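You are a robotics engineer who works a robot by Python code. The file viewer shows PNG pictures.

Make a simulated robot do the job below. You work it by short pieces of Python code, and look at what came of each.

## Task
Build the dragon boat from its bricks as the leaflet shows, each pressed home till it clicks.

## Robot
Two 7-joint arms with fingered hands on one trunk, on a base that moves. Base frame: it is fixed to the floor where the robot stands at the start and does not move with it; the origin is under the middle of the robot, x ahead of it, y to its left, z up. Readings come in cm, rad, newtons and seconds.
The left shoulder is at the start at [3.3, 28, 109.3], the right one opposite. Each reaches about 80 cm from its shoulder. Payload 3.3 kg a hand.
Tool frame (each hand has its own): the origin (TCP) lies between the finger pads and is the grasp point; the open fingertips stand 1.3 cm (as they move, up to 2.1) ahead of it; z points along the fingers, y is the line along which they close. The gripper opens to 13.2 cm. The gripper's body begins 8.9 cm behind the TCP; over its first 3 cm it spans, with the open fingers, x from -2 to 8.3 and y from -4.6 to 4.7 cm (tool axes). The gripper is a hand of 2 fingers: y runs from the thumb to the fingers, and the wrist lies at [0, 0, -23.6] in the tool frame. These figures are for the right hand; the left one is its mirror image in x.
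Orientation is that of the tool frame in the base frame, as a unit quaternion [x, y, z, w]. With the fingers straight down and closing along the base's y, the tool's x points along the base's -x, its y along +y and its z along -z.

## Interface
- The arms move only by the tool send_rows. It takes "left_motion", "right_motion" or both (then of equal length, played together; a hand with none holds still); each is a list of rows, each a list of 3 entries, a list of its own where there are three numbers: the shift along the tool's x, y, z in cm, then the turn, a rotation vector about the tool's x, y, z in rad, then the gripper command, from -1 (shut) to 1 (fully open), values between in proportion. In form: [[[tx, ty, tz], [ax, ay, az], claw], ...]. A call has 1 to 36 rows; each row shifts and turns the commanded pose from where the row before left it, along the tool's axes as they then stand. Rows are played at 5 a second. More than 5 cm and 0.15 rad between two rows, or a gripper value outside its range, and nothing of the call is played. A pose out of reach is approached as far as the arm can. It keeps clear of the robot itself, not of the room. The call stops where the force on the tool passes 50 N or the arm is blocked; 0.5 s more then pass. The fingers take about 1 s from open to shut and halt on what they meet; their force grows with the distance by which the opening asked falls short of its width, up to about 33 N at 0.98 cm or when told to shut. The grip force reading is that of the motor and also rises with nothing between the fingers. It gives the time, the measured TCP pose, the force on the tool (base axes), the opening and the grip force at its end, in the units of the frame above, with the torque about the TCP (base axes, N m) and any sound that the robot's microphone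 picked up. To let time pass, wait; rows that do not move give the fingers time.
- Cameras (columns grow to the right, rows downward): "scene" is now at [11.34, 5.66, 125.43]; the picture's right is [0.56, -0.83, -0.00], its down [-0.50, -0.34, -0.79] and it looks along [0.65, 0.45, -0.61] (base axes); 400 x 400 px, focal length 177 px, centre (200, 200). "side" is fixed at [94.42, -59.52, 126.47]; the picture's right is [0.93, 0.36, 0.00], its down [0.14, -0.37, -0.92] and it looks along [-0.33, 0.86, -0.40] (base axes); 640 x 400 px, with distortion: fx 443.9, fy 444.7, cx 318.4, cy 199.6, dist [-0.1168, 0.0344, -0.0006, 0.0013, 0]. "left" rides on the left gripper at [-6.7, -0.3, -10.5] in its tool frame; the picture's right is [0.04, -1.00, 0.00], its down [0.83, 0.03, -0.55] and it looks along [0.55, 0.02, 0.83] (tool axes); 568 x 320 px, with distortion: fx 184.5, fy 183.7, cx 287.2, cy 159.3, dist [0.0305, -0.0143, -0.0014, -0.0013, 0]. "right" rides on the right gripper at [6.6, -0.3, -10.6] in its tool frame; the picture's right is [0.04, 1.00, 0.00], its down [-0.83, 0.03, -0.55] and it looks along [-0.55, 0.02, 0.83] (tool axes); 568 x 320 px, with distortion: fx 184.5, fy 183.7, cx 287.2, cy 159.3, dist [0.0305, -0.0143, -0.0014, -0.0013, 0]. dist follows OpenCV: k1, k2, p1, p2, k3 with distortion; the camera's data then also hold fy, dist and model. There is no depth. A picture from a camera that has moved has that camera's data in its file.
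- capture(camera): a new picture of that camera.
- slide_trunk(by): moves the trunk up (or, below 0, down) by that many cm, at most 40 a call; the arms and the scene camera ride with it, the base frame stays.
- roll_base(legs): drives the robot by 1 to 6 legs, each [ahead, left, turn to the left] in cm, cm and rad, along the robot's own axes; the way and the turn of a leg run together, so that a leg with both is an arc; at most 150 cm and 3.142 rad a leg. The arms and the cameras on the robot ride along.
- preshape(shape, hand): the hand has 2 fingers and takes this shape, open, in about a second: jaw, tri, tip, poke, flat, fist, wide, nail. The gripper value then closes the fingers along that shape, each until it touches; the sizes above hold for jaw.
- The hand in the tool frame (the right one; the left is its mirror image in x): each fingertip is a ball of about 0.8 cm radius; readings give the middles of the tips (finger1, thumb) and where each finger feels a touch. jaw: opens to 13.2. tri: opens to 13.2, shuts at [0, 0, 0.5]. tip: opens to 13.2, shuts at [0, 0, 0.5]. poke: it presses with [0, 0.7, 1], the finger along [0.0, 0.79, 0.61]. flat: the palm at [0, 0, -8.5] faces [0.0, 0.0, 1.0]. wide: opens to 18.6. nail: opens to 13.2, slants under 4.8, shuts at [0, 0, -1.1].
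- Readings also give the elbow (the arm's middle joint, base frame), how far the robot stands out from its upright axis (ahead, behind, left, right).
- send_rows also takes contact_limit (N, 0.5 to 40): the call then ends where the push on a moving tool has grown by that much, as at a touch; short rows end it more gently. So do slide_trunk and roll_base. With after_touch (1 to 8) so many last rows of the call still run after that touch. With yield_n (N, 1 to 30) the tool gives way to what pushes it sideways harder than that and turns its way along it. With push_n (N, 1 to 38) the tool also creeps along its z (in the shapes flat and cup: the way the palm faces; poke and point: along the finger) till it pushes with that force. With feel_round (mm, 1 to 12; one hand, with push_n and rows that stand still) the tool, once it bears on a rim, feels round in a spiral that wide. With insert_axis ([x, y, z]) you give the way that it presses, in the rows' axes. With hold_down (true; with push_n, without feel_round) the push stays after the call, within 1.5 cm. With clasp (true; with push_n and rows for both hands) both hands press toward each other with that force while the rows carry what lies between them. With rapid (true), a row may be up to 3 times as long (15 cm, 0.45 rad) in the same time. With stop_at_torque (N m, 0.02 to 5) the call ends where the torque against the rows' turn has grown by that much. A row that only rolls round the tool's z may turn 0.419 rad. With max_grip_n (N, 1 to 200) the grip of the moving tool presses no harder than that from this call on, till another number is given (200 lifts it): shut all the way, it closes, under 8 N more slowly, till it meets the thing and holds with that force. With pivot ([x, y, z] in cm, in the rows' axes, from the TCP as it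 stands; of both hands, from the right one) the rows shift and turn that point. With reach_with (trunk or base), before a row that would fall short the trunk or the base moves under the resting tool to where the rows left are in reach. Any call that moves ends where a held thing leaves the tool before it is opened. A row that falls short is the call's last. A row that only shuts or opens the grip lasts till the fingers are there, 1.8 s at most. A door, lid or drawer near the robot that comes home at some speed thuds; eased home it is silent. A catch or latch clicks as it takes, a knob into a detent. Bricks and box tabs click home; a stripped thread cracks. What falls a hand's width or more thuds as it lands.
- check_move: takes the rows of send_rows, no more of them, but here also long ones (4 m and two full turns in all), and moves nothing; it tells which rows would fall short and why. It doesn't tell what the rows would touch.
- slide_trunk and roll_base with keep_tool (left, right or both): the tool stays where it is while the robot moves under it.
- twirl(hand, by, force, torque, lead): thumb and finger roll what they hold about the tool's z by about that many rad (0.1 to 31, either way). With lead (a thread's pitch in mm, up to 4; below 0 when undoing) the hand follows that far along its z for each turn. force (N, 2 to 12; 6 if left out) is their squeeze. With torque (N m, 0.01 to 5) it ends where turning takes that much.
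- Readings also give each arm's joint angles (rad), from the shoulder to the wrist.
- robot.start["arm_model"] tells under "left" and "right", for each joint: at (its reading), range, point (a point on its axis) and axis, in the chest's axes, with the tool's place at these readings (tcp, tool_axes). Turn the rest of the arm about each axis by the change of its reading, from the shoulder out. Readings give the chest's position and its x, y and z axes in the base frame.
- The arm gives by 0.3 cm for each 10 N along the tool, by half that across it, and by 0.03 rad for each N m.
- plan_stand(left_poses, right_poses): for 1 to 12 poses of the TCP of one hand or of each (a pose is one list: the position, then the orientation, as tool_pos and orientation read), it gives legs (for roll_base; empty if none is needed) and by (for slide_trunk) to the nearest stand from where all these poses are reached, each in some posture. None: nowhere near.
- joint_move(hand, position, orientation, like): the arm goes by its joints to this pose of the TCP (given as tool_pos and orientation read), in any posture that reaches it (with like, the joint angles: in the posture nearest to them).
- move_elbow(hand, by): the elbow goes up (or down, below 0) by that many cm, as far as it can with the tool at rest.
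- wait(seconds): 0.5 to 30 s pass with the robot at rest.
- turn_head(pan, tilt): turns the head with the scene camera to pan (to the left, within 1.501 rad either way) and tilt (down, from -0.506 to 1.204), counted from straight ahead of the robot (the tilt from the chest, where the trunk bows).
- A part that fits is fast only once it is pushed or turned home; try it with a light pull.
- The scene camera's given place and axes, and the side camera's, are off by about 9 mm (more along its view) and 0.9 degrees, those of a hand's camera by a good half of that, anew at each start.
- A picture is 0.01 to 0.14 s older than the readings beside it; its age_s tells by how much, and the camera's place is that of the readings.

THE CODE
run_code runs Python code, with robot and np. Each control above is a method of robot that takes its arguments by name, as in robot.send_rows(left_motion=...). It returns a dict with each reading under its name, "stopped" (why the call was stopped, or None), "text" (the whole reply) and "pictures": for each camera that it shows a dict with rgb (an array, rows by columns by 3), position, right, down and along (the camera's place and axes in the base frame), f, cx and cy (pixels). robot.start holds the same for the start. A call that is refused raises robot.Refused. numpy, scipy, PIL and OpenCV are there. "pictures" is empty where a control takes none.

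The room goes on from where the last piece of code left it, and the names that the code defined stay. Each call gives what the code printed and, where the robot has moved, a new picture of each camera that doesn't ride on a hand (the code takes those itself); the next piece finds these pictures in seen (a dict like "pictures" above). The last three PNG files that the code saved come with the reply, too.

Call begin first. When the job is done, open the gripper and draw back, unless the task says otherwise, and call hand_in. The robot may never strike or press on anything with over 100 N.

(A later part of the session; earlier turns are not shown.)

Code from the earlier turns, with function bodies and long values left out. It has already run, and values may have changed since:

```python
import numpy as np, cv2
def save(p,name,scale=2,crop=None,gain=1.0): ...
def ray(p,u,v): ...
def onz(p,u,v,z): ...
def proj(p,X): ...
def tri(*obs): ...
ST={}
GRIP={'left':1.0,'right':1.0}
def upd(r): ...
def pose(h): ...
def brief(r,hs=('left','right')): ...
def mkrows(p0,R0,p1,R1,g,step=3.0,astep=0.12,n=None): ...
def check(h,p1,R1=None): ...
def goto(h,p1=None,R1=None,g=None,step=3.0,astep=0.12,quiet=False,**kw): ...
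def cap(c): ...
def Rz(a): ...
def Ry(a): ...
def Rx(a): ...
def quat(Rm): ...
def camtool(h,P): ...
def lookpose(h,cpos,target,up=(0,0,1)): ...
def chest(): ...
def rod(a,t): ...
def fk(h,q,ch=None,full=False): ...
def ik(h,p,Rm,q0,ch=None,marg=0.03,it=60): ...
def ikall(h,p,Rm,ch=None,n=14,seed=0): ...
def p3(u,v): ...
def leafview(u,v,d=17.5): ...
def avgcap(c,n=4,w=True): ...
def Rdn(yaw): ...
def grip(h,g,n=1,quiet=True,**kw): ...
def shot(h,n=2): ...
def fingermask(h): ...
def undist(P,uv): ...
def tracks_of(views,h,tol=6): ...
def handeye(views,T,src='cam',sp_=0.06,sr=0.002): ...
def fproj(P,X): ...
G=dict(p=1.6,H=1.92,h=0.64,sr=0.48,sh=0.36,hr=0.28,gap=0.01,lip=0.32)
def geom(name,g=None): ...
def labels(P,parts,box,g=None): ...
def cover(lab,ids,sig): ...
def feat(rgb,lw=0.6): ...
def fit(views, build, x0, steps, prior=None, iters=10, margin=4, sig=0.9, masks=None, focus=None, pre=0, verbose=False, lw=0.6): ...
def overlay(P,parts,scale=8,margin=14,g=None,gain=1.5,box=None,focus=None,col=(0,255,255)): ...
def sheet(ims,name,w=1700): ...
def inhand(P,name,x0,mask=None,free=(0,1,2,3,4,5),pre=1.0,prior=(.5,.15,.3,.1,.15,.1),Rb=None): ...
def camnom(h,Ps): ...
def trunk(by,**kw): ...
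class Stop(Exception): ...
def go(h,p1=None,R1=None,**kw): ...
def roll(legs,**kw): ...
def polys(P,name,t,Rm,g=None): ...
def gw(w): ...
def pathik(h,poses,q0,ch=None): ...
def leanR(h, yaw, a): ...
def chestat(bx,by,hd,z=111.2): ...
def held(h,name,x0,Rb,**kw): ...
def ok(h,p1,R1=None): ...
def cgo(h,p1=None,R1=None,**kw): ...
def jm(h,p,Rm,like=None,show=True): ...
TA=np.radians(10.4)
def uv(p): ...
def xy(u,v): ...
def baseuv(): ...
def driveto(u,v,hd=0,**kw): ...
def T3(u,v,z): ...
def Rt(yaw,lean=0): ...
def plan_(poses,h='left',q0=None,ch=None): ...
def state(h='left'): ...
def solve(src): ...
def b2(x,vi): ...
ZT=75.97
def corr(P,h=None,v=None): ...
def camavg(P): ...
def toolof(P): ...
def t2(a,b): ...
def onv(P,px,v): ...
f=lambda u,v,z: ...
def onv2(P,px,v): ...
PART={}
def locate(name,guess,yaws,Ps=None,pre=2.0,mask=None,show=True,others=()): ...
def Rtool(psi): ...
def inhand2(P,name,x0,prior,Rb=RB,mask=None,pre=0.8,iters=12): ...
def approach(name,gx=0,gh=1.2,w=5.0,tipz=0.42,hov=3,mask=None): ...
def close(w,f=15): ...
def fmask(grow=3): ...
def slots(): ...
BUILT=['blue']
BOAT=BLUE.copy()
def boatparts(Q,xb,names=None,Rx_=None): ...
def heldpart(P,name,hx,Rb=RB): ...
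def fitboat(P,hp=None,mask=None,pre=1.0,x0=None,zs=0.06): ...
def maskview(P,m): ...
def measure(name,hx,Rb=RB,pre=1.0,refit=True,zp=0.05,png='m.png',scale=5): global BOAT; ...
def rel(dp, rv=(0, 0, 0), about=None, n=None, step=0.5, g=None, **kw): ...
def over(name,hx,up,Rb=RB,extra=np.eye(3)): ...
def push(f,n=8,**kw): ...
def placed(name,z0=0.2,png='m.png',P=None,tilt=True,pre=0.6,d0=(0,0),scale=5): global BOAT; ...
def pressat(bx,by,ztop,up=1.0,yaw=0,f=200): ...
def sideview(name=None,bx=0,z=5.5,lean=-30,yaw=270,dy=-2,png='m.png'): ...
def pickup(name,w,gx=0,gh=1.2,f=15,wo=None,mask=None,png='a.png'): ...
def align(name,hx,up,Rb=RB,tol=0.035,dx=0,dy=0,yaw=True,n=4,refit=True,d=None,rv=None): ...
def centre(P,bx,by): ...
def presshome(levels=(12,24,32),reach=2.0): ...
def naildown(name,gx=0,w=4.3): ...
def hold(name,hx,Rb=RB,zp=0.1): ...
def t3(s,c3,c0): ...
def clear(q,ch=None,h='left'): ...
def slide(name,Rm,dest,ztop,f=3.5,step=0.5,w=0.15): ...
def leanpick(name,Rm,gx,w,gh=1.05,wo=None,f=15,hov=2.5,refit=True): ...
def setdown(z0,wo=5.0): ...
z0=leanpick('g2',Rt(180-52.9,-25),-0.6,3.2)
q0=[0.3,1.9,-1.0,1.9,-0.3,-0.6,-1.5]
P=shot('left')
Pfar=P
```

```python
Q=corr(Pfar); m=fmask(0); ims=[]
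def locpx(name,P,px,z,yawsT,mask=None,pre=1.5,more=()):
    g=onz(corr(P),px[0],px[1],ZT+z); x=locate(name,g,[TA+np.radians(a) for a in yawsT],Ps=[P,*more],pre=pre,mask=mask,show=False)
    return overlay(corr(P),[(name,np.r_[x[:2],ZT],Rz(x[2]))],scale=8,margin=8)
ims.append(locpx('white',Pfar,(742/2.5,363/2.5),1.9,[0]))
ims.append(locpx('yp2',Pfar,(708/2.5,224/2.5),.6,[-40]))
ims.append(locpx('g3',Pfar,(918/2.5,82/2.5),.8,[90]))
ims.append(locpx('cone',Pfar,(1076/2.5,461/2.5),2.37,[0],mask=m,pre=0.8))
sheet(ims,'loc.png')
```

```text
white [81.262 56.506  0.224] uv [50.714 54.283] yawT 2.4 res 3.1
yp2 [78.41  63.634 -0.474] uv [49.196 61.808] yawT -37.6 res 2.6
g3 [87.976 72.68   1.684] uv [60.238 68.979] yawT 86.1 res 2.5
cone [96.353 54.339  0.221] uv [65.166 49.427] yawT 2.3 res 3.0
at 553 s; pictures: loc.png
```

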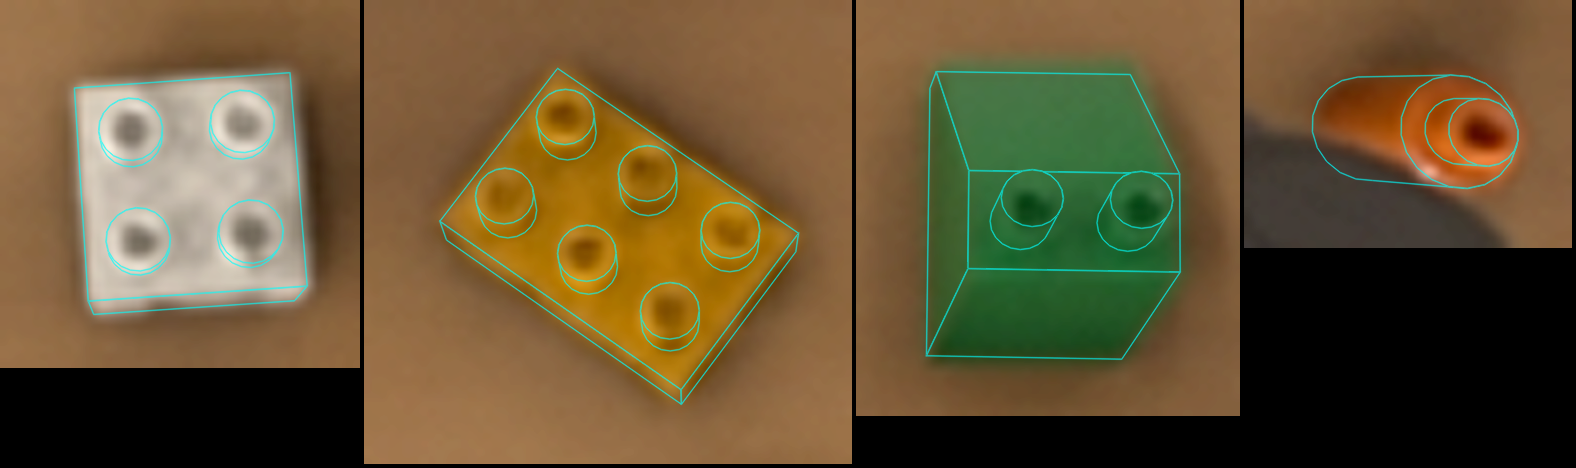

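```python
plan_([(T3(49.2,61.5,80),Rt(92,38)),(T3(43,58,78.2),Rt(92,38)),(T3(41,47,78.2),Rt(92,38))])
cgo('left',T3(49.2,60,81),Rt(92,38),step=1.5); state()
x=locate('yp2',PART['yp2'],[PART['yp2'][2]],pre=0.8,show=False)
x=slide('yp2',Rt(92,38),xy(43,58.5),1.07); state()
x=slide('yp2',Rt(92,38),xy(41,47),1.07); state()
```

```text
[49.2 61.5] 80.0 e 0.0 m 0.57 [-0.04  2.   -1.04  1.21 -0.44  0.09 -1.64] (6.7, 'shelf')
[43. 58.] 78.2 e 0.01 m 0.48 [ 0.16  2.09 -1.4   1.5  -0.25 -0.08 -1.6 ] (4.8, 'leaflet')
[41. 47.] 78.2 e 0.02 m 0.28 [ 0.22  2.28 -1.48  2.05 -0.24 -0.42 -1.53] (6.6, 'shirt')
uv [49.38 60.25] 81.06 q [-0.024, 2.08, -1.084, 1.335, -0.41, 0.059, -1.58] clear (6.1, 'shelf') w 6.02
yp2 [78.523 63.716 -0.476] uv [49.322 61.869] yawT -37.6 res 3.2
t=562.7 stopped=stopped in row 17 (left hand): the force on the tool changed by as much as was asked; the commanded pose now lies on the row's line, as far along as the tool got
  left p=[78.74, 63.4, 78.17] q=[0.736, -0.593, -0.254, -0.205] F=[-0.9, 0.2, 1.7] T=[-0.03, 0.0, -0.02] w=0.02 gf=9.2
  | left joints allow a turn about the tool's z of: [2.269, -5.411]
  | stopped in row 17 (left hand): the force on the tool changed by as much as was asked; the commanded pose now lies on the row's line, as far along as the tool got
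t=566.7 stopped=None
  left p=[73.13, 59.54, 78.04] q=[0.734, -0.593, -0.255, -0.211] F=[2.4, 2.8, 8.9] T=[0.04, -0.08, 0.02] w=0.02 gf=15.1
  | left joints allow a turn about the tool's z of: [2.094, -6.283]
yp2 [72.829 59.526 -0.438] uv [42.965 58.775] yawT -35.5 res 3.1
uv [43.24 58.66] 80.69 q [0.075, 2.157, -1.393, 1.499, -0.187, -0.007, -1.55] clear (4.5, 'leaflet') w 6.94
t=575.7 stopped=stopped in row 14 (left hand): the force on the tool changed by as much as was asked; the commanded pose now lies on the row's line, as far along as the tool got
  left p=[72.92, 59.19, 78.19] q=[0.736, -0.593, -0.254, -0.205] F=[-0.5, -0.1, 0.1] T=[-0.03, -0.02, 0.01] w=0.02 gf=15.2
  | left joints allow a turn about the tool's z of: [2.094, -6.283]
  | stopped in row 14 (left hand): the force on the tool changed by as much as was asked; the commanded pose now lies on the row's line, as far along as the tool got
t=581.5 stopped=None
  left p=[72.91, 48.74, 78.09] q=[0.733, -0.59, -0.263, -0.213] F=[-0.2, 8.4, 23.1] T=[0.17, 0.09, -0.03] w=0.02 gf=15.3
  | left_touch: [[0.3, 0.16, 0.73], -]
  | left joints allow a turn about the tool's z of: [1.745, -4.887]
yp2 [72.463 48.064 -0.341] uv [40.536 47.568] yawT -29.9 res 5.0
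uv [41.1  48.04] 80.04 q [0.105, 2.351, -1.47, 2.04, -0.148, -0.346, -1.489] clear (7.1, 'leaflet') w 6.96
at 584 s; pictures: scene, side, loc.png
```

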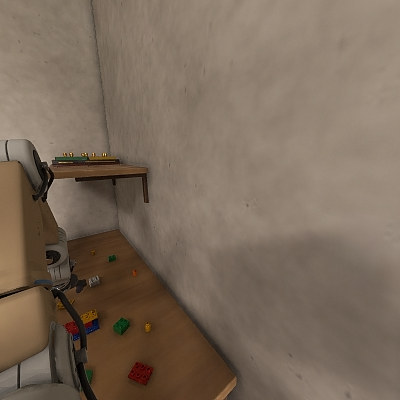

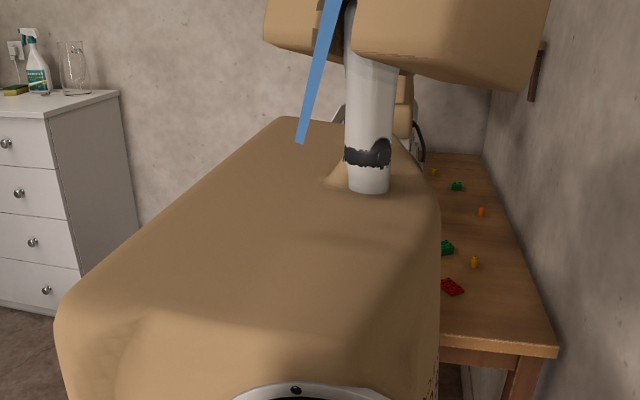

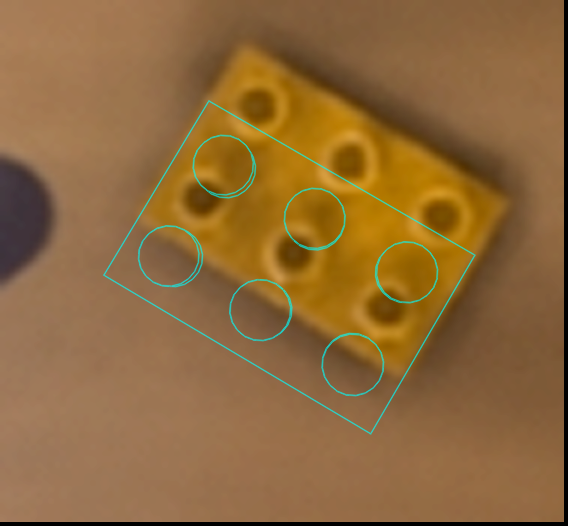

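```python
plan_([(T3(41.2,46,83),Rt(150,0)),(T3(41.2,48.4,80),Rt(150,0)),(T3(41.2,48.4,75.7),Rt(150,0)),(T3(35.4,35.5,80),Rt(179,0))])
cgo('left',T3(41.2,46,83),Rt(120,20),step=1.5,g=1); state()
upd(robot.preshape(shape='nail',hand='left')); GRIP['left']=1
cgo('left',T3(41.2,48,81),Rt(150,0),g=gw(6),step=1.5); state()
x=locate('yp2',xy(41.2,48.4),[TA+np.radians(-30)],pre=1.5)
```

```text
[41.2 46. ] 83.0 e 0.01 m 0.32 [ 0.28  2.24 -1.37  1.37 -0.53  0.84 -0.8 ] (1.3, 'shelf')
[41.2 48.4] 80.0 e 0.01 m 0.47 [ 0.27  2.1  -1.37  1.19 -0.56  0.86 -0.86] (2.6, 'leaflet')
[41.2 48.4] 75.7 e 0.01 m 0.56 [ 0.33  2.   -1.42  1.17 -0.55  0.78 -0.86] (2.6, 'leaflet')
[35.4 35.5] 80.0 e 0.0 m 0.09 [ 0.75  2.48 -1.54  1.92 -0.78  0.44 -0.38] (6.9, 'shirt')
uv [41.18 45.76] 82.92 q [0.065, 2.412, -1.299, 1.782, -0.4, 0.342, -1.061] clear (5.9, 'shelf') w 13.2
uv [41.16 47.97] 80.99 q [0.241, 2.155, -1.412, 1.25, -0.45, 0.876, -0.794] clear (2.4, 'leaflet') w 6.38
yp2 [72.75  48.911 -0.35 ] uv [40.971 48.349] yawT -30.5 res 3.5
at 589 s; pictures: scene, side, loc.png
```

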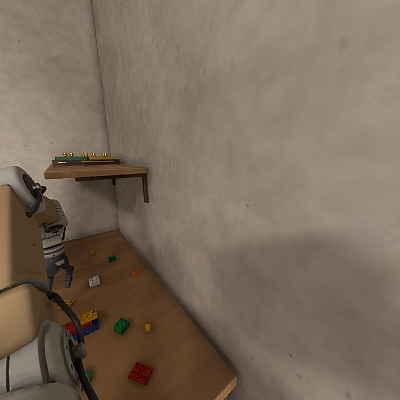

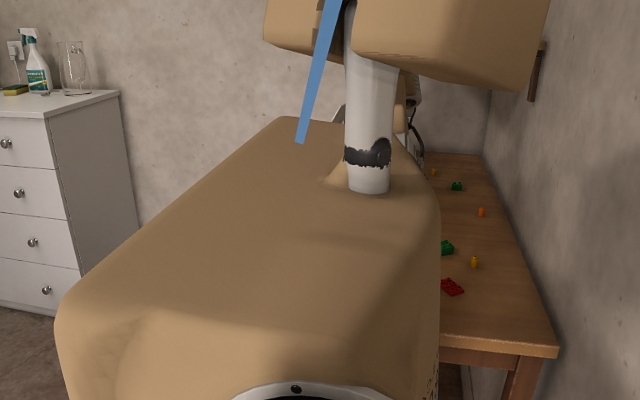

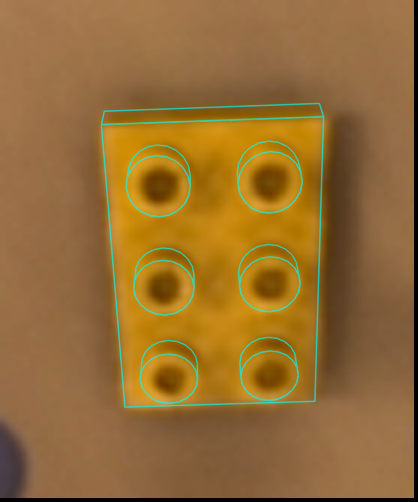

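```python
def nailpick(name):
    P=naildown(name)
    GRIP['left']=-1
    r=upd(robot.send_rows(left_motion=[[[0,0,0],[0,0,0],-1]]*8,push_n=3,max_grip_n=5)); brief(r,('left',))
    r=goto('left',pose('left')[0]+[0,0,1.6],None,step=0.8)
    if r['stopped']: raise Stop(r['stopped'])
    Pl=shot('left'); h1,im1=inhand2(Pl,name,[0,-0.05,0.05,0,0,0],[.3,.3,.2,.1,.1,.1],mask=fmask(0)); print(h1,ST['left_width'],ST['left_touch']); sheet([im1],'a.png'); return h1
hx=nailpick('yp2')
```

```text
yp2 [72.619 48.833 -0.349] uv [40.828 48.296] yawT -30.4 res 3.8
trim [-0.1    0.012  0.   ] [[-0.03, 2.96, -1.06], [0.05, -2.99, -1.19]] 4.16
t=598.7 stopped=stopped in row 22 (left hand): the force on the tool changed by as much as was asked; the commanded pose now lies on the row's line, as far along as the tool got
  left p=[72.74, 48.94, 75.67] q=[0.986, -0.169, -0.001, -0.001] F=[0.6, 0.7, 2.5] T=[-0.01, 0.01, -0.01] w=4.2 gf=0.1
  | left_touch: [[-0.01, 2.49, -0.41], [-0.04, -3.02, -0.31]]
  | left joints allow a turn about the tool's z of: [3.491, -4.538]
  | stopped in row 22 (left hand): the force on the tool changed by as much as was asked; the commanded pose now lies on the row's line, as far along as the tool got
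[[0.07, 2.88, -1.2], [0.05, -2.99, -1.19]] [[-0.01, 2.49, -0.41], [-0.04, -3.02, -0.31]]
t=601.8 stopped=None
  left p=[72.76, 48.97, 75.6] q=[0.986, -0.169, -0.001, -0.002] F=[0.4, 1.5, 2.6] T=[0.02, -0.05, -0.04] w=2.75 gf=5.1
  | left_mean force: [-0.11, 1.15, 2.53]
  | left_touch: [[0.03, 1.4, -1.03], [-0.01, -1.73, -0.86]]
  | right_mean force: [0.1, -0.08, -0.1]
  | left joints allow a turn about the tool's z of: [3.491, -4.538]
t=602.6 stopped=None
  left p=[72.69, 48.87, 77.14] q=[0.986, -0.169, -0.001, -0.002] F=[0.6, 0.0, 0.1] T=[0.02, -0.02, 0.01] w=2.5 gf=5.1
  | left_touch: [[-0.01, 1.42, -0.42], [-0.02, -1.67, -0.43]]
  | left joints allow a turn about the tool's z of: [3.491, -4.538]
[ 0.037 -0.104  0.049  0.018  0.003 -0.005] 2.49 [[-0.05, 1.43, -0.34], [-0.02, -1.62, -0.36]]
at 603 s; pictures: scene, side, loc.png, a.png
```

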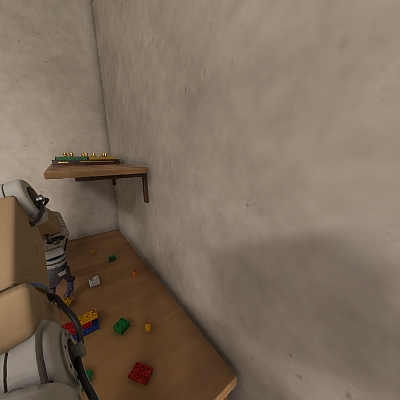

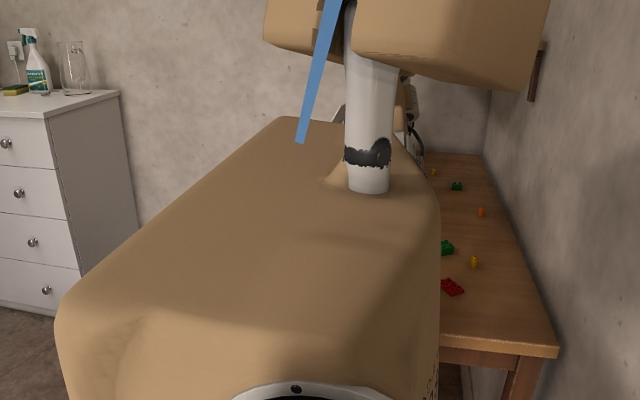

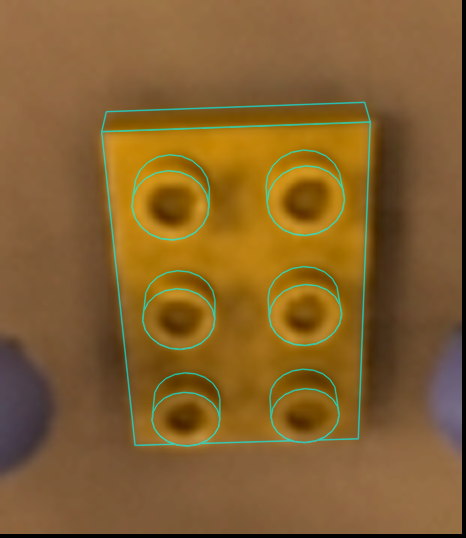

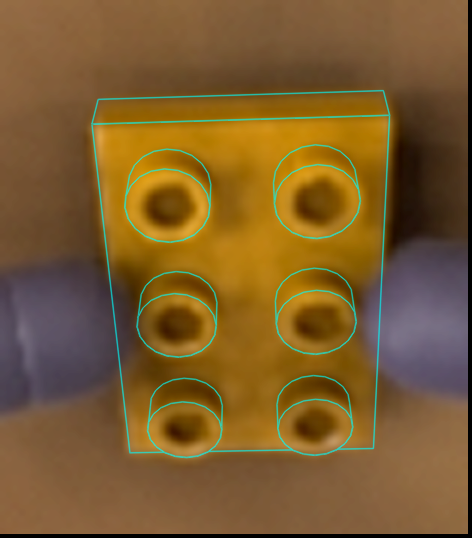

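```python
p,Rm=over('yp2',hx*[1,1,1,0,0,1],1.1); ey=Rz(BOAT[3])[:,1]
cgo('left',[*pose('left')[0][:2],p[2]],None,step=0.8)
cgo('left',p+ey*8,Rm,step=1,astep=0.06); state()
driveto(35.7,-35.5)
cgo('left',p,Rm,step=0.7,astep=0.05,contact_limit=3); state()
hx[2]=0.1
d,rv,hx,P=measure('yp2',hx,zp=0.02)
hx=align('yp2',hx,0.65,d=d,rv=rv,n=3)
```

```text
uv [35.33 43.09] 79.72 q [0.538, 2.299, -1.602, 1.534, -0.559, 0.679, -0.431] clear (3.1, 'leaflet') w 2.49
roll [83.26, -34.49, 0.181] None []
base uv (array([ 36.253, -35.579]), np.float64(-0.029463908132100237)) stands out [28.0, 30.5, 78.6, 77.5]
uv [35.34 35.26] 79.78 q [0.539, 2.313, -1.597, 1.569, -0.564, 0.653, -0.415] clear (6.5, 'shirt') w 2.49
yp2 offset from slot [0.088 0.148 1.091] rot [0.01  0.007 0.005] | boat [75.061 35.905 76.038  0.153] | in hand [ 0.07  -0.109  0.09   0.012 -0.001 -0.004] [4.1]
yp2 offset from slot [ 0.081 -0.055  0.627] rot [ 0.02   0.001 -0.004] | boat [75.075 35.919 76.045  0.155] | in hand [ 0.067 -0.114  0.09   0.016  0.    -0.005] [3.8]
yp2 offset from slot [-0.075  0.013  0.71 ] rot [ 0.017  0.001 -0.005] | boat [75.094 35.964 75.897  0.154] | in hand [ 0.067 -0.111  0.09   0.013 -0.    -0.004] [4.0]
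at 612 s; pictures: scene, side, m.png
```

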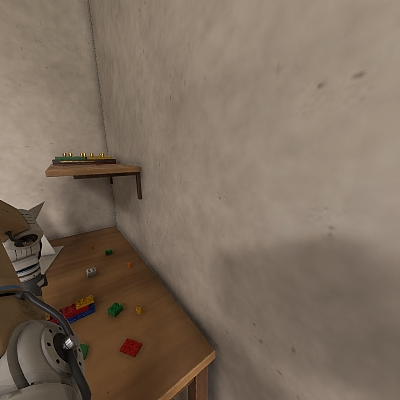

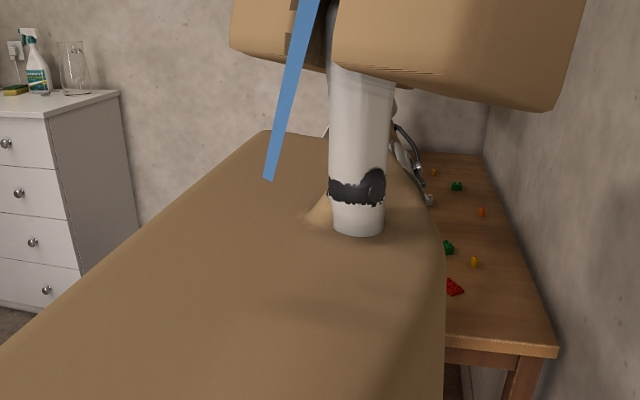

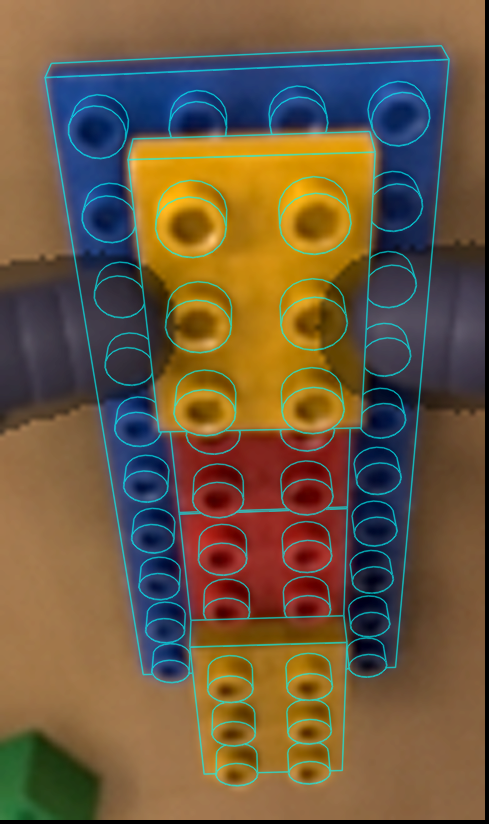

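```python
r=rel([0,0,-0.8],step=0.05,contact_limit=2)
d,rv,h_,P=measure('yp2',hx,pre=0.3,zp=0.02); print(ST['left_ft_force'],ST['left_wrist_torque'],ST['left_touch'],ST['left_width'])
```

```text
t=614.5 stopped=stopped in row 9 (left hand): the force on the tool changed by as much as was asked; the commanded pose now lies on the row's line, as far along as the tool got
  left p=[69.55, 35.07, 78.87] q=[0.997, 0.076, -0.001, -0.001] F=[-1.0, 0.5, 0.2] T=[-0.01, 0.02, 0.0] w=2.49 gf=4.7
  | left_touch: [[0.05, 1.32, -0.4], [-0.05, -1.71, -0.44]]
  | left joints allow a turn about the tool's z of: [3.491, -3.84]
  | stopped in row 9 (left hand): the force on the tool changed by as much as was asked; the commanded pose now lies on the row's line, as far along as the tool got
yp2 offset from slot [ 0.013 -0.008  0.364] rot [ 0.016 -0.018  0.003] | boat [75.113 35.853 75.961  0.155] | in hand [ 0.075 -0.1    0.077  0.011  0.021 -0.004] [4.0]
[-0.4, 0.0, 0.3] [0.03, -0.01, -0.01] [[0.06, 1.35, -0.37], [0.08, -1.72, -0.3]] 2.49
at 615 s; pictures: scene, side, m.png
```

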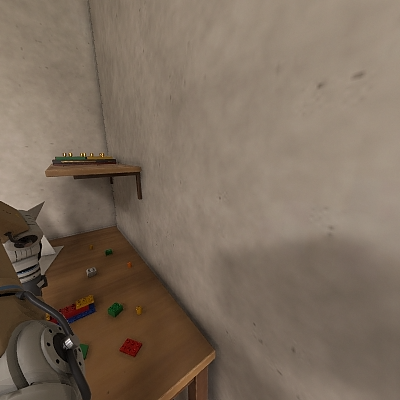

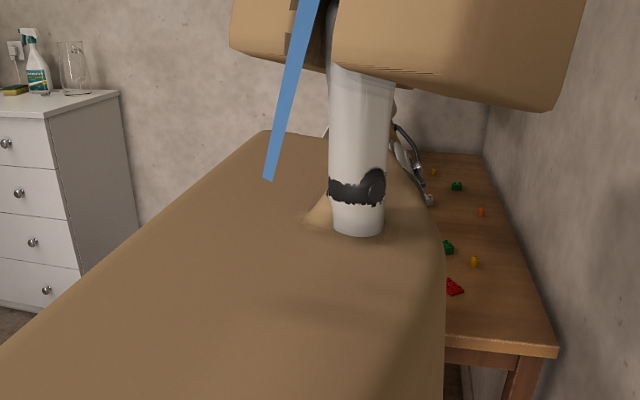

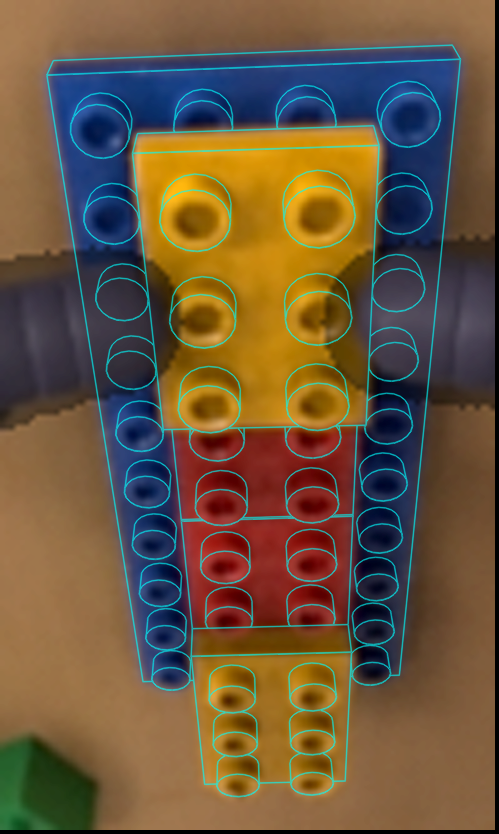

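```python
def release_plate(name):
    r=push(3,n=6); rel([0,0,0.1],n=1)
    grip('left',gw(3.6),3); grip('left',gw(4.4),2)
    rel([0,0,2.0],step=0.5)
    x,P=placed(name,0.3,png='a.png')
    if np.abs(x[:2]).max()>0.12 or abs(x[5])>0.05: raise Stop('off')
    rel([0,0,3.0],step=1)
    upd(robot.preshape(shape='jaw',hand='left')); GRIP['left']=gw(3)
release_plate('yp2')
P,m=pressat(-4.8,0,2*G['h']+G['H']+0.45+0.45)
x2,P=placed('yp2',0.3,P=P)
centre(P,-4.8,0)
c=presshome((8,15,24))
rel([0,0,1.2],step=0.3); rel([0,0,3],step=1,g=1); state()
x,P=placed('yp2',0.0)
```

```text
t=616.3 stopped=None
  left p=[69.54, 34.89, 78.87] q=[0.997, 0.076, -0.001, -0.002] F=[-0.5, 0.3, 2.7] T=[0.02, 0.01, -0.02] w=2.5 gf=5.4
  | left_mean force: [-0.08, 0.26, 2.0]
  | left_touch: [[0.03, 1.58, -0.39], [0.05, -1.75, -0.43]]
  | right_mean force: [-0.08, -0.19, 0.06]
  | left joints allow a turn about the tool's z of: [3.491, -3.84]
  dz -0.07 [[-0.01, 1.94, -1.03], [0.07, -2.21, -1.2]]
yp2 lies at [-0.007  0.002  0.385  0.053 -0.041  0.01 ] | boat [75.05  35.867 76.055  0.152] [5.5]
yp2 lies at [-0.051 -0.001  0.556  0.041 -0.081  0.006] | boat [75.101 35.881 75.953  0.153] [5.0]
tips in boat [-4.856 -0.164  6.552]
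t=631.5 stopped=stopped in row 13 (left hand): the force on the tool changed by as much as was asked; the commanded pose now lies on the row's line, as far along as the tool got
  left p=[70.48, 35.15, 81.28] q=[0.997, 0.077, 0.001, 0.001] F=[-0.5, 0.0, -0.3] T=[0.0, -0.01, -0.03] w=0.01 gf=32.8
  | left joints allow a turn about the tool's z of: [3.491, -3.84]
  | stopped in row 13 (left hand): the force on the tool changed by as much as was asked; the commanded pose now lies on the row's line, as far along as the tool got
t=633.3 stopped=None
  left p=[70.45, 35.12, 81.19] q=[0.997, 0.076, 0.001, -0.002] F=[0.2, 2.2, 7.9] T=[0.03, 0.0, -0.01] w=0.01 gf=32.9
  | left_mean force: [0.27, 1.18, 6.48]
  | right_mean force: [-0.07, 0.18, 0.23]
  | left joints allow a turn about the tool's z of: [3.491, -3.84]
  dz -0.09 [[0.03, 0.44, 0.46], [0.04, -0.5, 0.29]]
t=635.1 stopped=None
  left p=[70.55, 35.11, 80.79] q=[0.997, 0.078, 0.003, -0.004] F=[0.3, 1.5, 15.2] T=[0.09, -0.08, -0.02] w=0.01 gf=32.7
  | left_mean force: [0.6, 1.5, 11.97]
  | right_mean force: [0.09, -0.02, -0.06]
  | left joints allow a turn about the tool's z of: [3.491, -3.84]
  | heard: click
  dz -0.4 [[0.03, 0.44, 0.46], [0.04, -0.5, 0.29]]
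CLICK
uv [36.21 35.17] 84.41 q [0.471, 2.405, -1.508, 1.573, -0.597, 0.757, -0.415] clear (8.9, 'shelf') w 12.74
yp2 lies at [-0.001 -0.016  0.107 -0.003 -0.007  0.005] | boat [75.01  35.806 75.996  0.158] [5.0]
at 638 s; pictures: scene, side, a.png, m.png
```

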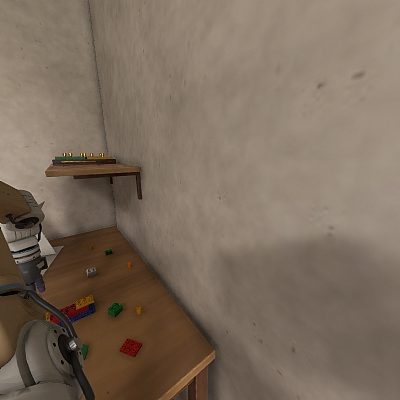

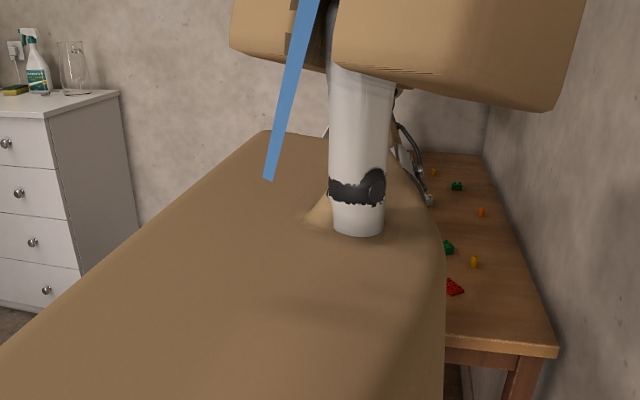

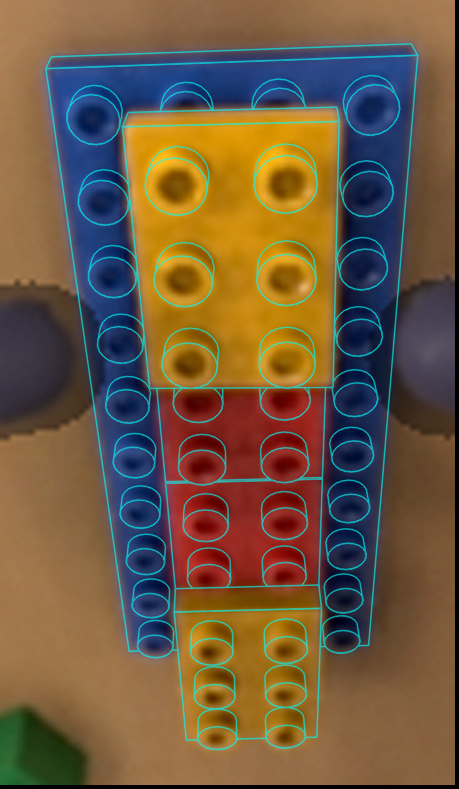

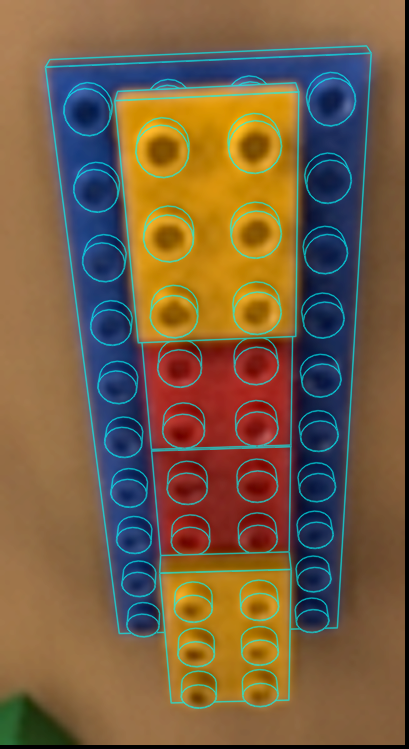

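```python
BUILT.append('yp2')
for bv in(-24,-25.5):
    print(bv); plan_([(T3(50.7,54.3,80.5),Rt(182)),(T3(50.7,54.3,77.5),Rt(182))],ch=chestat(*xy(36,bv),TA,105))
print('now'); plan_([(T3(50.7,44,82),Rt(182))])
```

```text
-24
[50.7 54.3] 80.5 e 0.01 m 0.57 [-0.21  2.   -0.85  0.91 -0.68  0.99 -0.26] (1.2, 'strut')
[50.7 54.3] 77.5 e 0.01 m 0.63 [-0.25  1.94 -0.81  0.91 -0.65  0.93 -0.24] (3.3, 'strut')
-25.5
[50.7 54.3] 80.5 e 0.02 m 0.6 [-0.36  1.97 -0.82  0.78 -0.58  1.09 -0.21] (2.1, 'strut')
[50.7 54.3] 77.5 e 0.01 m 0.64 [-0.41  1.92 -0.79  0.8  -0.49  1.04 -0.14] (4.4, 'strut')
now
[50.7 44. ] 82.0 e 0.02 m 0.56 [-0.33  2.   -0.84  0.81 -0.6   1.1  -0.22] (4.8, 'strut')
at 638 s; pictures: none, as the robot has not moved
```

```python
cgo('left',T3(45,38,86),Rt(120,15),g=gw(5)); state()
cgo('left',T3(50.7,46,83),Rt(92.4,40)); state()
driveto(36,-28.5); state()
z0=leanpick('white',Rt(92.4,40),0,3.2); state()
cgo('left',T3(42,50,z0+1),Rt(92.4,40),step=1)
driveto(36,-32)
cgo('left',T3(39,46.5,z0+0.7),Rt(92.4,40),step=1); state()
setdown(z0,6); state()
x=locate('white',xy(39,46.2),[TA+np.radians(2.4)],pre=1.2)
```

```text
uv [45.18 37.99] 85.92 q [0.023, 2.452, -1.185, 1.684, -0.443, 0.55, -1.04] clear (8.7, 'shelf') w 4.57
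uv [50.47 46.08] 83.0 q [-0.164, 2.337, -1.089, 1.751, -0.312, -0.115, -1.311] clear (14.3, 'shelf') w 4.86
roll [81.1, -27.59, 0.182] None []
base uv (array([ 35.374, -28.402]), np.float64(0.027831871380982136)) stands out [28.0, 30.5, 83.4, 77.3]
uv [50.22 53.42] 83.03 q [-0.162, 2.339, -1.091, 1.752, -0.311, -0.117, -1.311] clear (8.5, 'shelf') w 4.86
uv [50.83 53.85] 79.76 q [-0.223, 2.243, -1.031, 1.695, -0.326, -0.162, -1.306] clear (9.5, 'shelf') w 4.68
white [81.37  56.588  0.227] uv [50.835 54.344] yawT 2.6 res 3.0
closed w 2.76 gf 15.0 [[-0.03, 2.05, 0.49], [0.04, -2.05, 0.35]] [[0.03, 1.55, 0.5], [-0.01, -1.53, 0.43]] F [-0.1, 0.5, 0.2]
uv [50.67 54.  ] 78.56 q [-0.248, 2.203, -1.005, 1.665, -0.34, -0.169, -1.304] clear (9.8, 'shelf') w 2.76
roll [82.36, -30.76, 0.18] None []
base uv (array([ 36.041, -31.748]), np.float64(-0.0867596876451826)) stands out [28.0, 30.5, 80.1, 77.5]
uv [38.92 46.51] 78.13 q [-0.028, 2.255, -1.58, 1.95, 0.075, -0.393, -1.497] clear (4.2, 'shirt') w 2.77
t=658.7 stopped=stopped in row 12 (left hand): the force on the tool changed by as much as was asked; the commanded pose now lies on the row's line, as far along as the tool got
  left p=[71.07, 46.78, 77.32] q=[0.735, -0.587, -0.264, -0.213] F=[-0.4, -0.6, 0.8] T=[0.01, 0.0, 0.01] w=2.79 gf=14.7
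  | left_touch: [[-0.04, 1.59, 0.56], [0.02, -1.58, 0.39]]
  | left joints allow a turn about the tool's z of: [1.745, -5.061]
  | stopped in row 12 (left hand): the force on the tool changed by as much as was asked; the commanded pose now lies on the row's line, as far along as the tool got
uv [38.8  46.45] 80.4 q [-0.019, 2.328, -1.604, 1.969, 0.098, -0.335, -1.506] clear (5.3, 'shirt') w 5.99
white [70.956 46.961  0.226] uv [38.854 46.755] yawT 2.5 res 3.0
at 663 s; pictures: scene, side, a.png, loc.png
```

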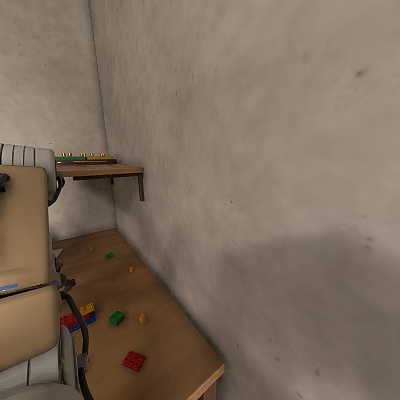

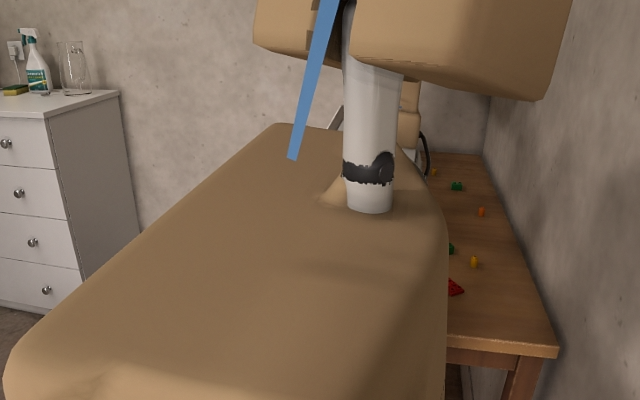

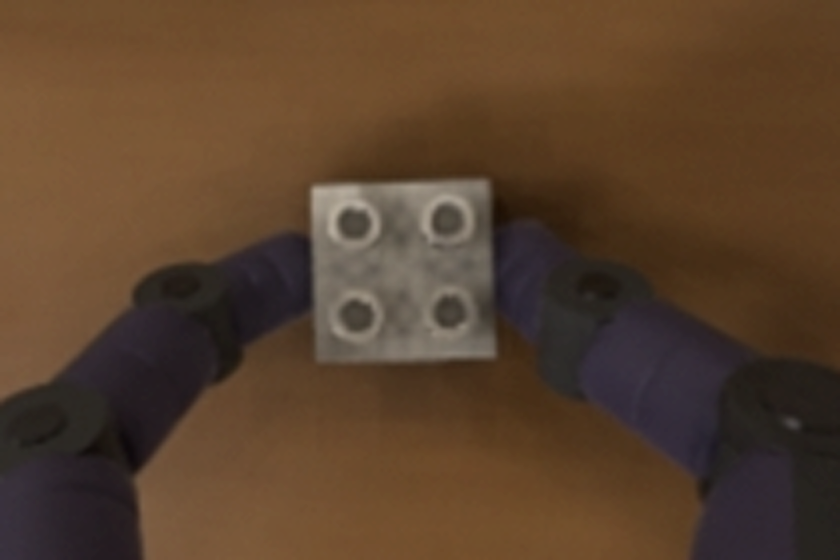

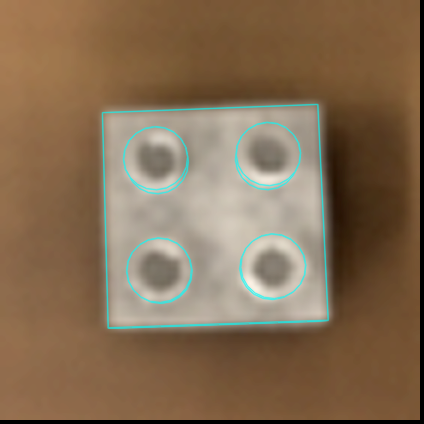

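```python
plan_([(T3(38.9,46.7,80.5),Rt(182)),(T3(38.9,46.7,77.5),Rt(182)),(T3(41,35.3,81.5),Rt(179))])
cgo('left',T3(39,45,83),Rt(130,15),step=1.5); state()
hx=pickup('white',3.2,gh=1.1,f=20); state()
p,Rm=over('white',hx*[1,1,1,0,0,1],1.3)
cgo('left',[*pose('left')[0][:2],p[2]+0.3],None,step=0.8)
cgo('left',p,Rm,step=1,astep=0.06,contact_limit=3); state()
hx=align('white',hx,0.65,n=4)
```

```text
[38.9 46.7] 80.5 e 0.01 m 0.5 [ 0.27  2.06 -1.49  1.06 -0.45  0.96 -0.3 ] (2.8, 'leaflet')
[38.9 46.7] 77.5 e 0.01 m 0.57 [ 0.32  1.99 -1.51  1.04 -0.48  0.9  -0.33] (2.8, 'leaflet')
[41.  35.3] 81.5 e 0.02 m 0.2 [ 0.57  2.36 -1.36  1.76 -0.76  0.55 -0.29] (8.2, 'shelf')
uv [39.2  45.01] 83.09 q [-0.028, 2.328, -1.426, 1.527, -0.215, 0.604, -0.913] clear (5.1, 'leaflet') w 6.0
white [70.986 46.951  0.225] uv [38.883 46.74 ] yawT 2.5 res 2.9
closed w 2.7 gf 20.2 [[0.02, 2.06, 0.59], [0.05, -2.03, 0.43]] [[0.02, 1.57, 0.44], [-0.02, -1.46, 0.33]] F [-0.1, 0.2, -0.7]
expected [ 0.095 -0.002  1.571] nominal z 1.52
on table [0.073 0.061 1.412 0.014 0.038 0.006]
lifted [0.055 0.058 1.415 0.016 0.022 0.007]
uv [38.89 46.7 ] 79.49 q [0.284, 2.047, -1.508, 1.061, -0.445, 0.953, -0.293] clear (2.9, 'leaflet') w 2.7
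uv [40.85 35.18] 80.98 q [0.408, 2.403, -1.44, 1.803, -0.49, 0.578, -0.201] clear (9.1, 'shelf') w 2.75
white offset from slot [-0.069  0.033  0.986] rot [ 0.023 -0.028  0.001] | boat [75.12  35.795 76.02   0.16 ] | in hand [0.053 0.048 1.414 0.02  0.028 0.   ] [5.3]
white offset from slot [-0.036  0.042  0.669] rot [ 0.021 -0.032  0.001] | boat [75.076 35.77  76.097  0.161] | in hand [0.058 0.05  1.413 0.019 0.032 0.   ] [5.3]
white offset from slot [-0.011 -0.026  0.674] rot [ 0.023 -0.033  0.002] | boat [75.049 35.758 76.111  0.16 ] | in hand [ 0.056  0.048  1.411  0.02   0.031 -0.   ] [4.7]
at 684 s; pictures: scene, side, a.png, m.png
```

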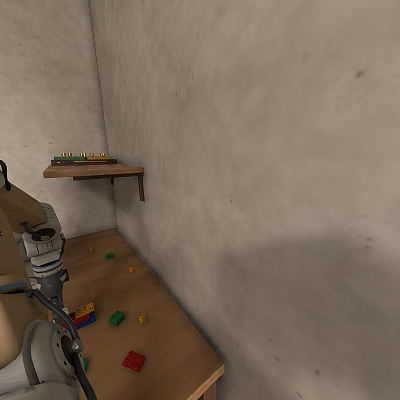

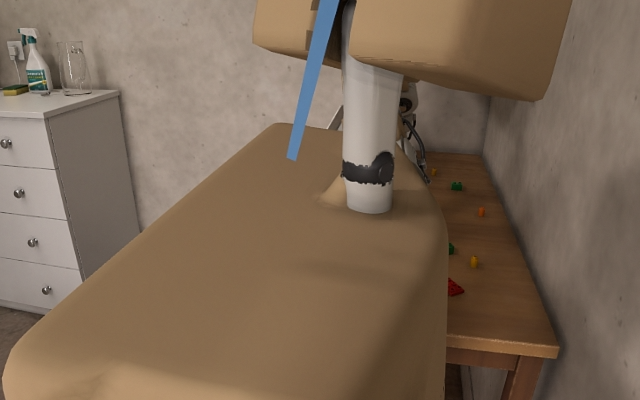

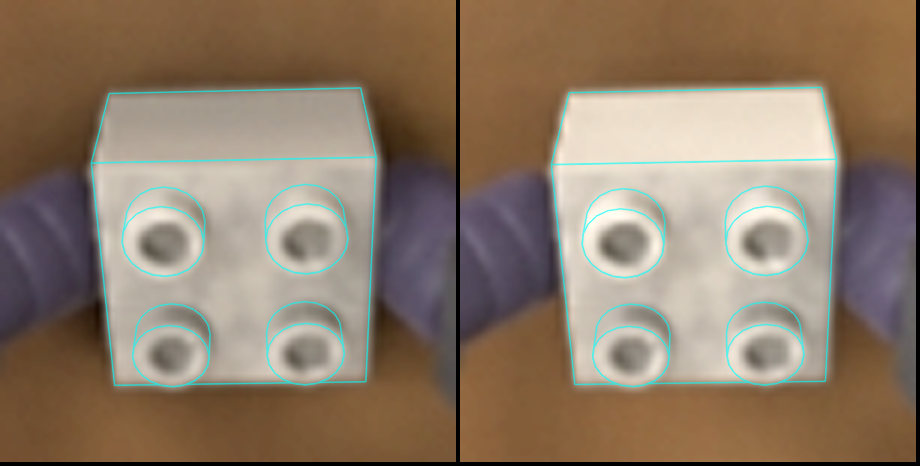

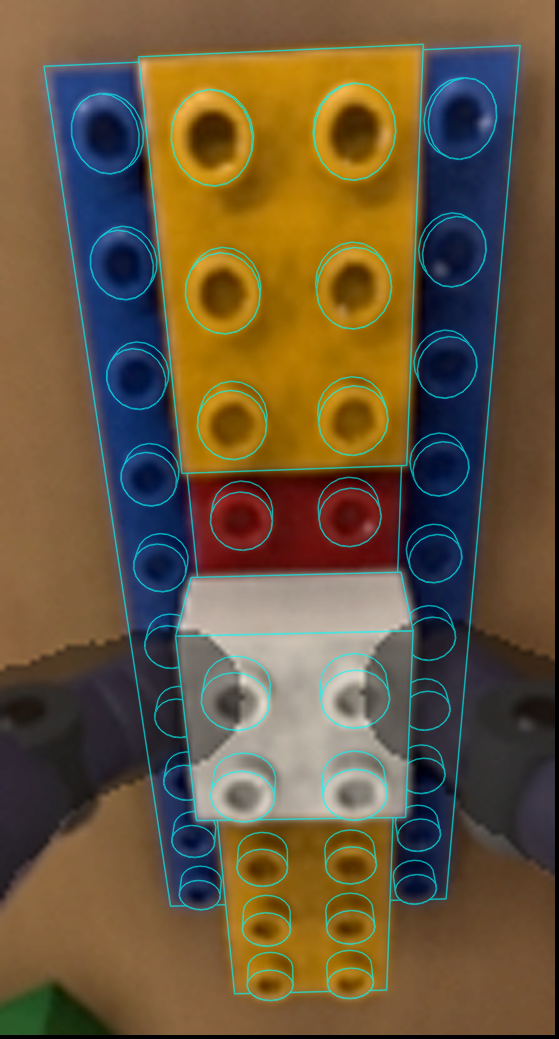

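```python
r=rel([0,0,-0.8],step=0.05,contact_limit=2.5)
d,rv,h_,P=measure('white',hx,pre=0.3,zp=0.003); print(ST['left_ft_force'],ST['left_wrist_torque'],ST['left_touch'],ST['left_width'])
```

```text
t=686.2 stopped=stopped in row 11 (left hand): the force on the tool changed by as much as was asked; the commanded pose now lies on the row's line, as far along as the tool got
  left p=[75.06, 35.92, 80.24] q=[0.997, 0.08, 0.0, -0.001] F=[0.5, -0.7, -0.2] T=[0.0, 0.0, 0.02] w=2.76 gf=20.2
  | left_touch: [[-0.04, 1.53, 0.5], [-0.03, -1.45, 0.44]]
  | left joints allow a turn about the tool's z of: [3.142, -3.491]
  | stopped in row 11 (left hand): the force on the tool changed by as much as was asked; the commanded pose now lies on the row's line, as far along as the tool got
white offset from slot [0.079 0.021 0.302] rot [ 0.022 -0.039  0.003] | boat [74.98  35.906 76.026  0.159] | in hand [ 0.073  0.041  1.409  0.02   0.039 -0.001] [5.3]
[-0.7, -0.6, 0.1] [0.0, -0.01, 0.0] [[0.01, 1.6, 0.51], [-0.05, -1.48, 0.37]] 2.76
at 687 s; pictures: scene, side, m.png
```

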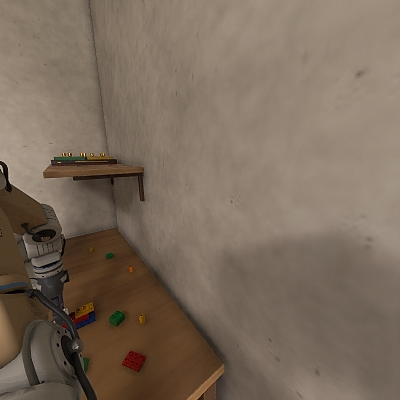

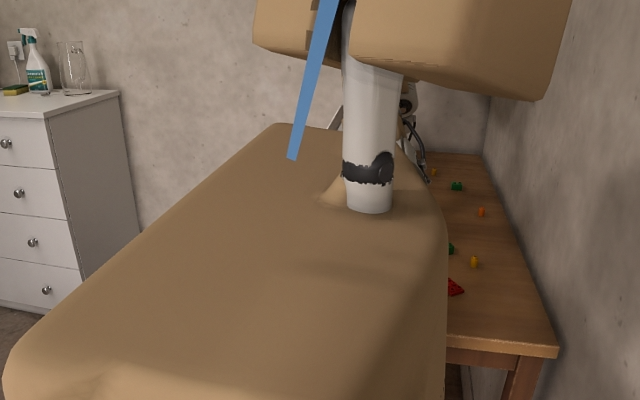

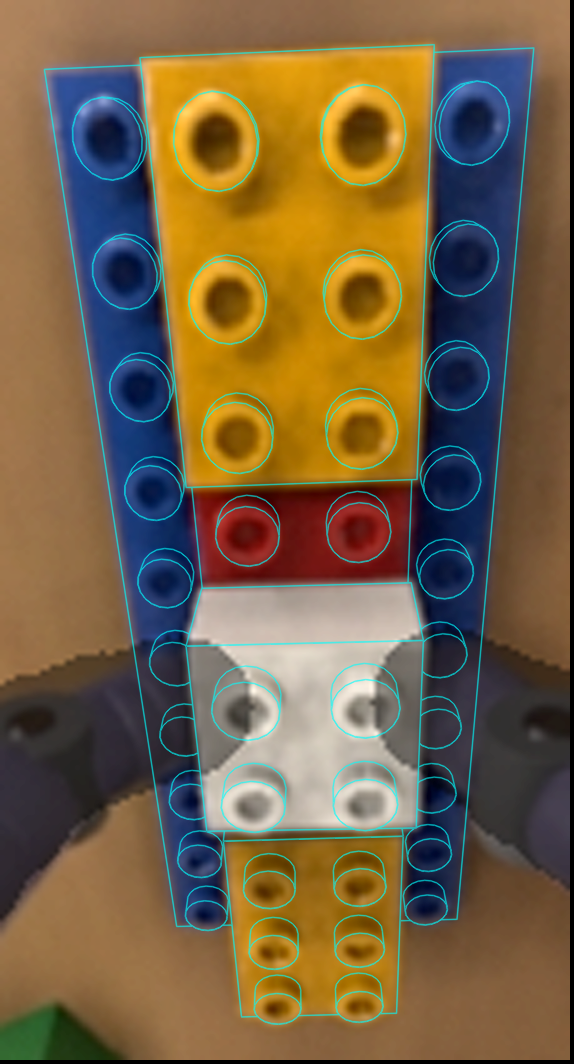

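```python
def pushgrip(levels=(6,11,16)):
    for f in levels:
        r=push(f)
        if 'click' in r['text']: print('CLICK'); return True
    return False
c=pushgrip()
d,rv,h_,P=measure('white',hx,pre=0.5,zp=0.1)
```

```text
t=688.5 stopped=None
  left p=[74.96, 35.87, 80.17] q=[0.997, 0.08, 0.0, -0.002] F=[-1.4, 1.5, 5.6] T=[0.03, -0.02, -0.03] w=2.75 gf=20.4
  | left_mean force: [-0.61, 1.02, 5.03]
  | left_touch: [[-0.05, 1.6, 0.52], [-0.01, -1.62, 0.44]]
  | right_mean force: [-0.08, 0.03, -0.19]
  | left joints allow a turn about the tool's z of: [3.142, -3.491]
  dz -0.07 [[0.02, 2.06, 0.59], [0.05, -2.03, 0.43]]
t=690.3 stopped=None
  left p=[75.0, 35.93, 80.02] q=[0.997, 0.08, 0.0, -0.002] F=[-0.6, -0.6, 9.4] T=[-0.02, 0.06, 0.0] w=2.84 gf=20.2
  | left_mean force: [-0.49, 0.54, 9.22]
  | left_touch: [[-0.09, 1.63, 0.42], [0.04, -1.62, 0.41]]
  | right_mean force: [-0.15, -0.11, 0.08]
  | left joints allow a turn about the tool's z of: [3.142, -3.491]
  dz -0.15 [[0.04, 2.09, 0.41], [0.05, -2.03, 0.43]]
t=692.1 stopped=None
  left p=[75.01, 35.97, 79.82] q=[0.997, 0.08, 0.0, -0.003] F=[-0.7, 0.1, 15.9] T=[-0.03, 0.02, -0.02] w=2.88 gf=19.8
  | left_mean force: [-1.05, -0.01, 13.0]
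  | left_touch: [[-0.01, 1.67, 0.44], [0.01, -1.48, 0.42]]
  | right_mean force: [-0.05, -0.2, -0.16]
  | left joints allow a turn about the tool's z of: [3.142, -3.491]
  | heard: click
  dz -0.2 [[0.04, 2.09, 0.41], [0.05, -2.03, 0.43]]
CLICK
white offset from slot [0.054 0.007 0.004] rot [ 0.014 -0.04   0.004] | boat [74.977 35.896 76.084  0.159] | in hand [ 0.04   0.063  1.193  0.006  0.041 -0.002] [5.1]
at 693 s; pictures: scene, side, m.png
```

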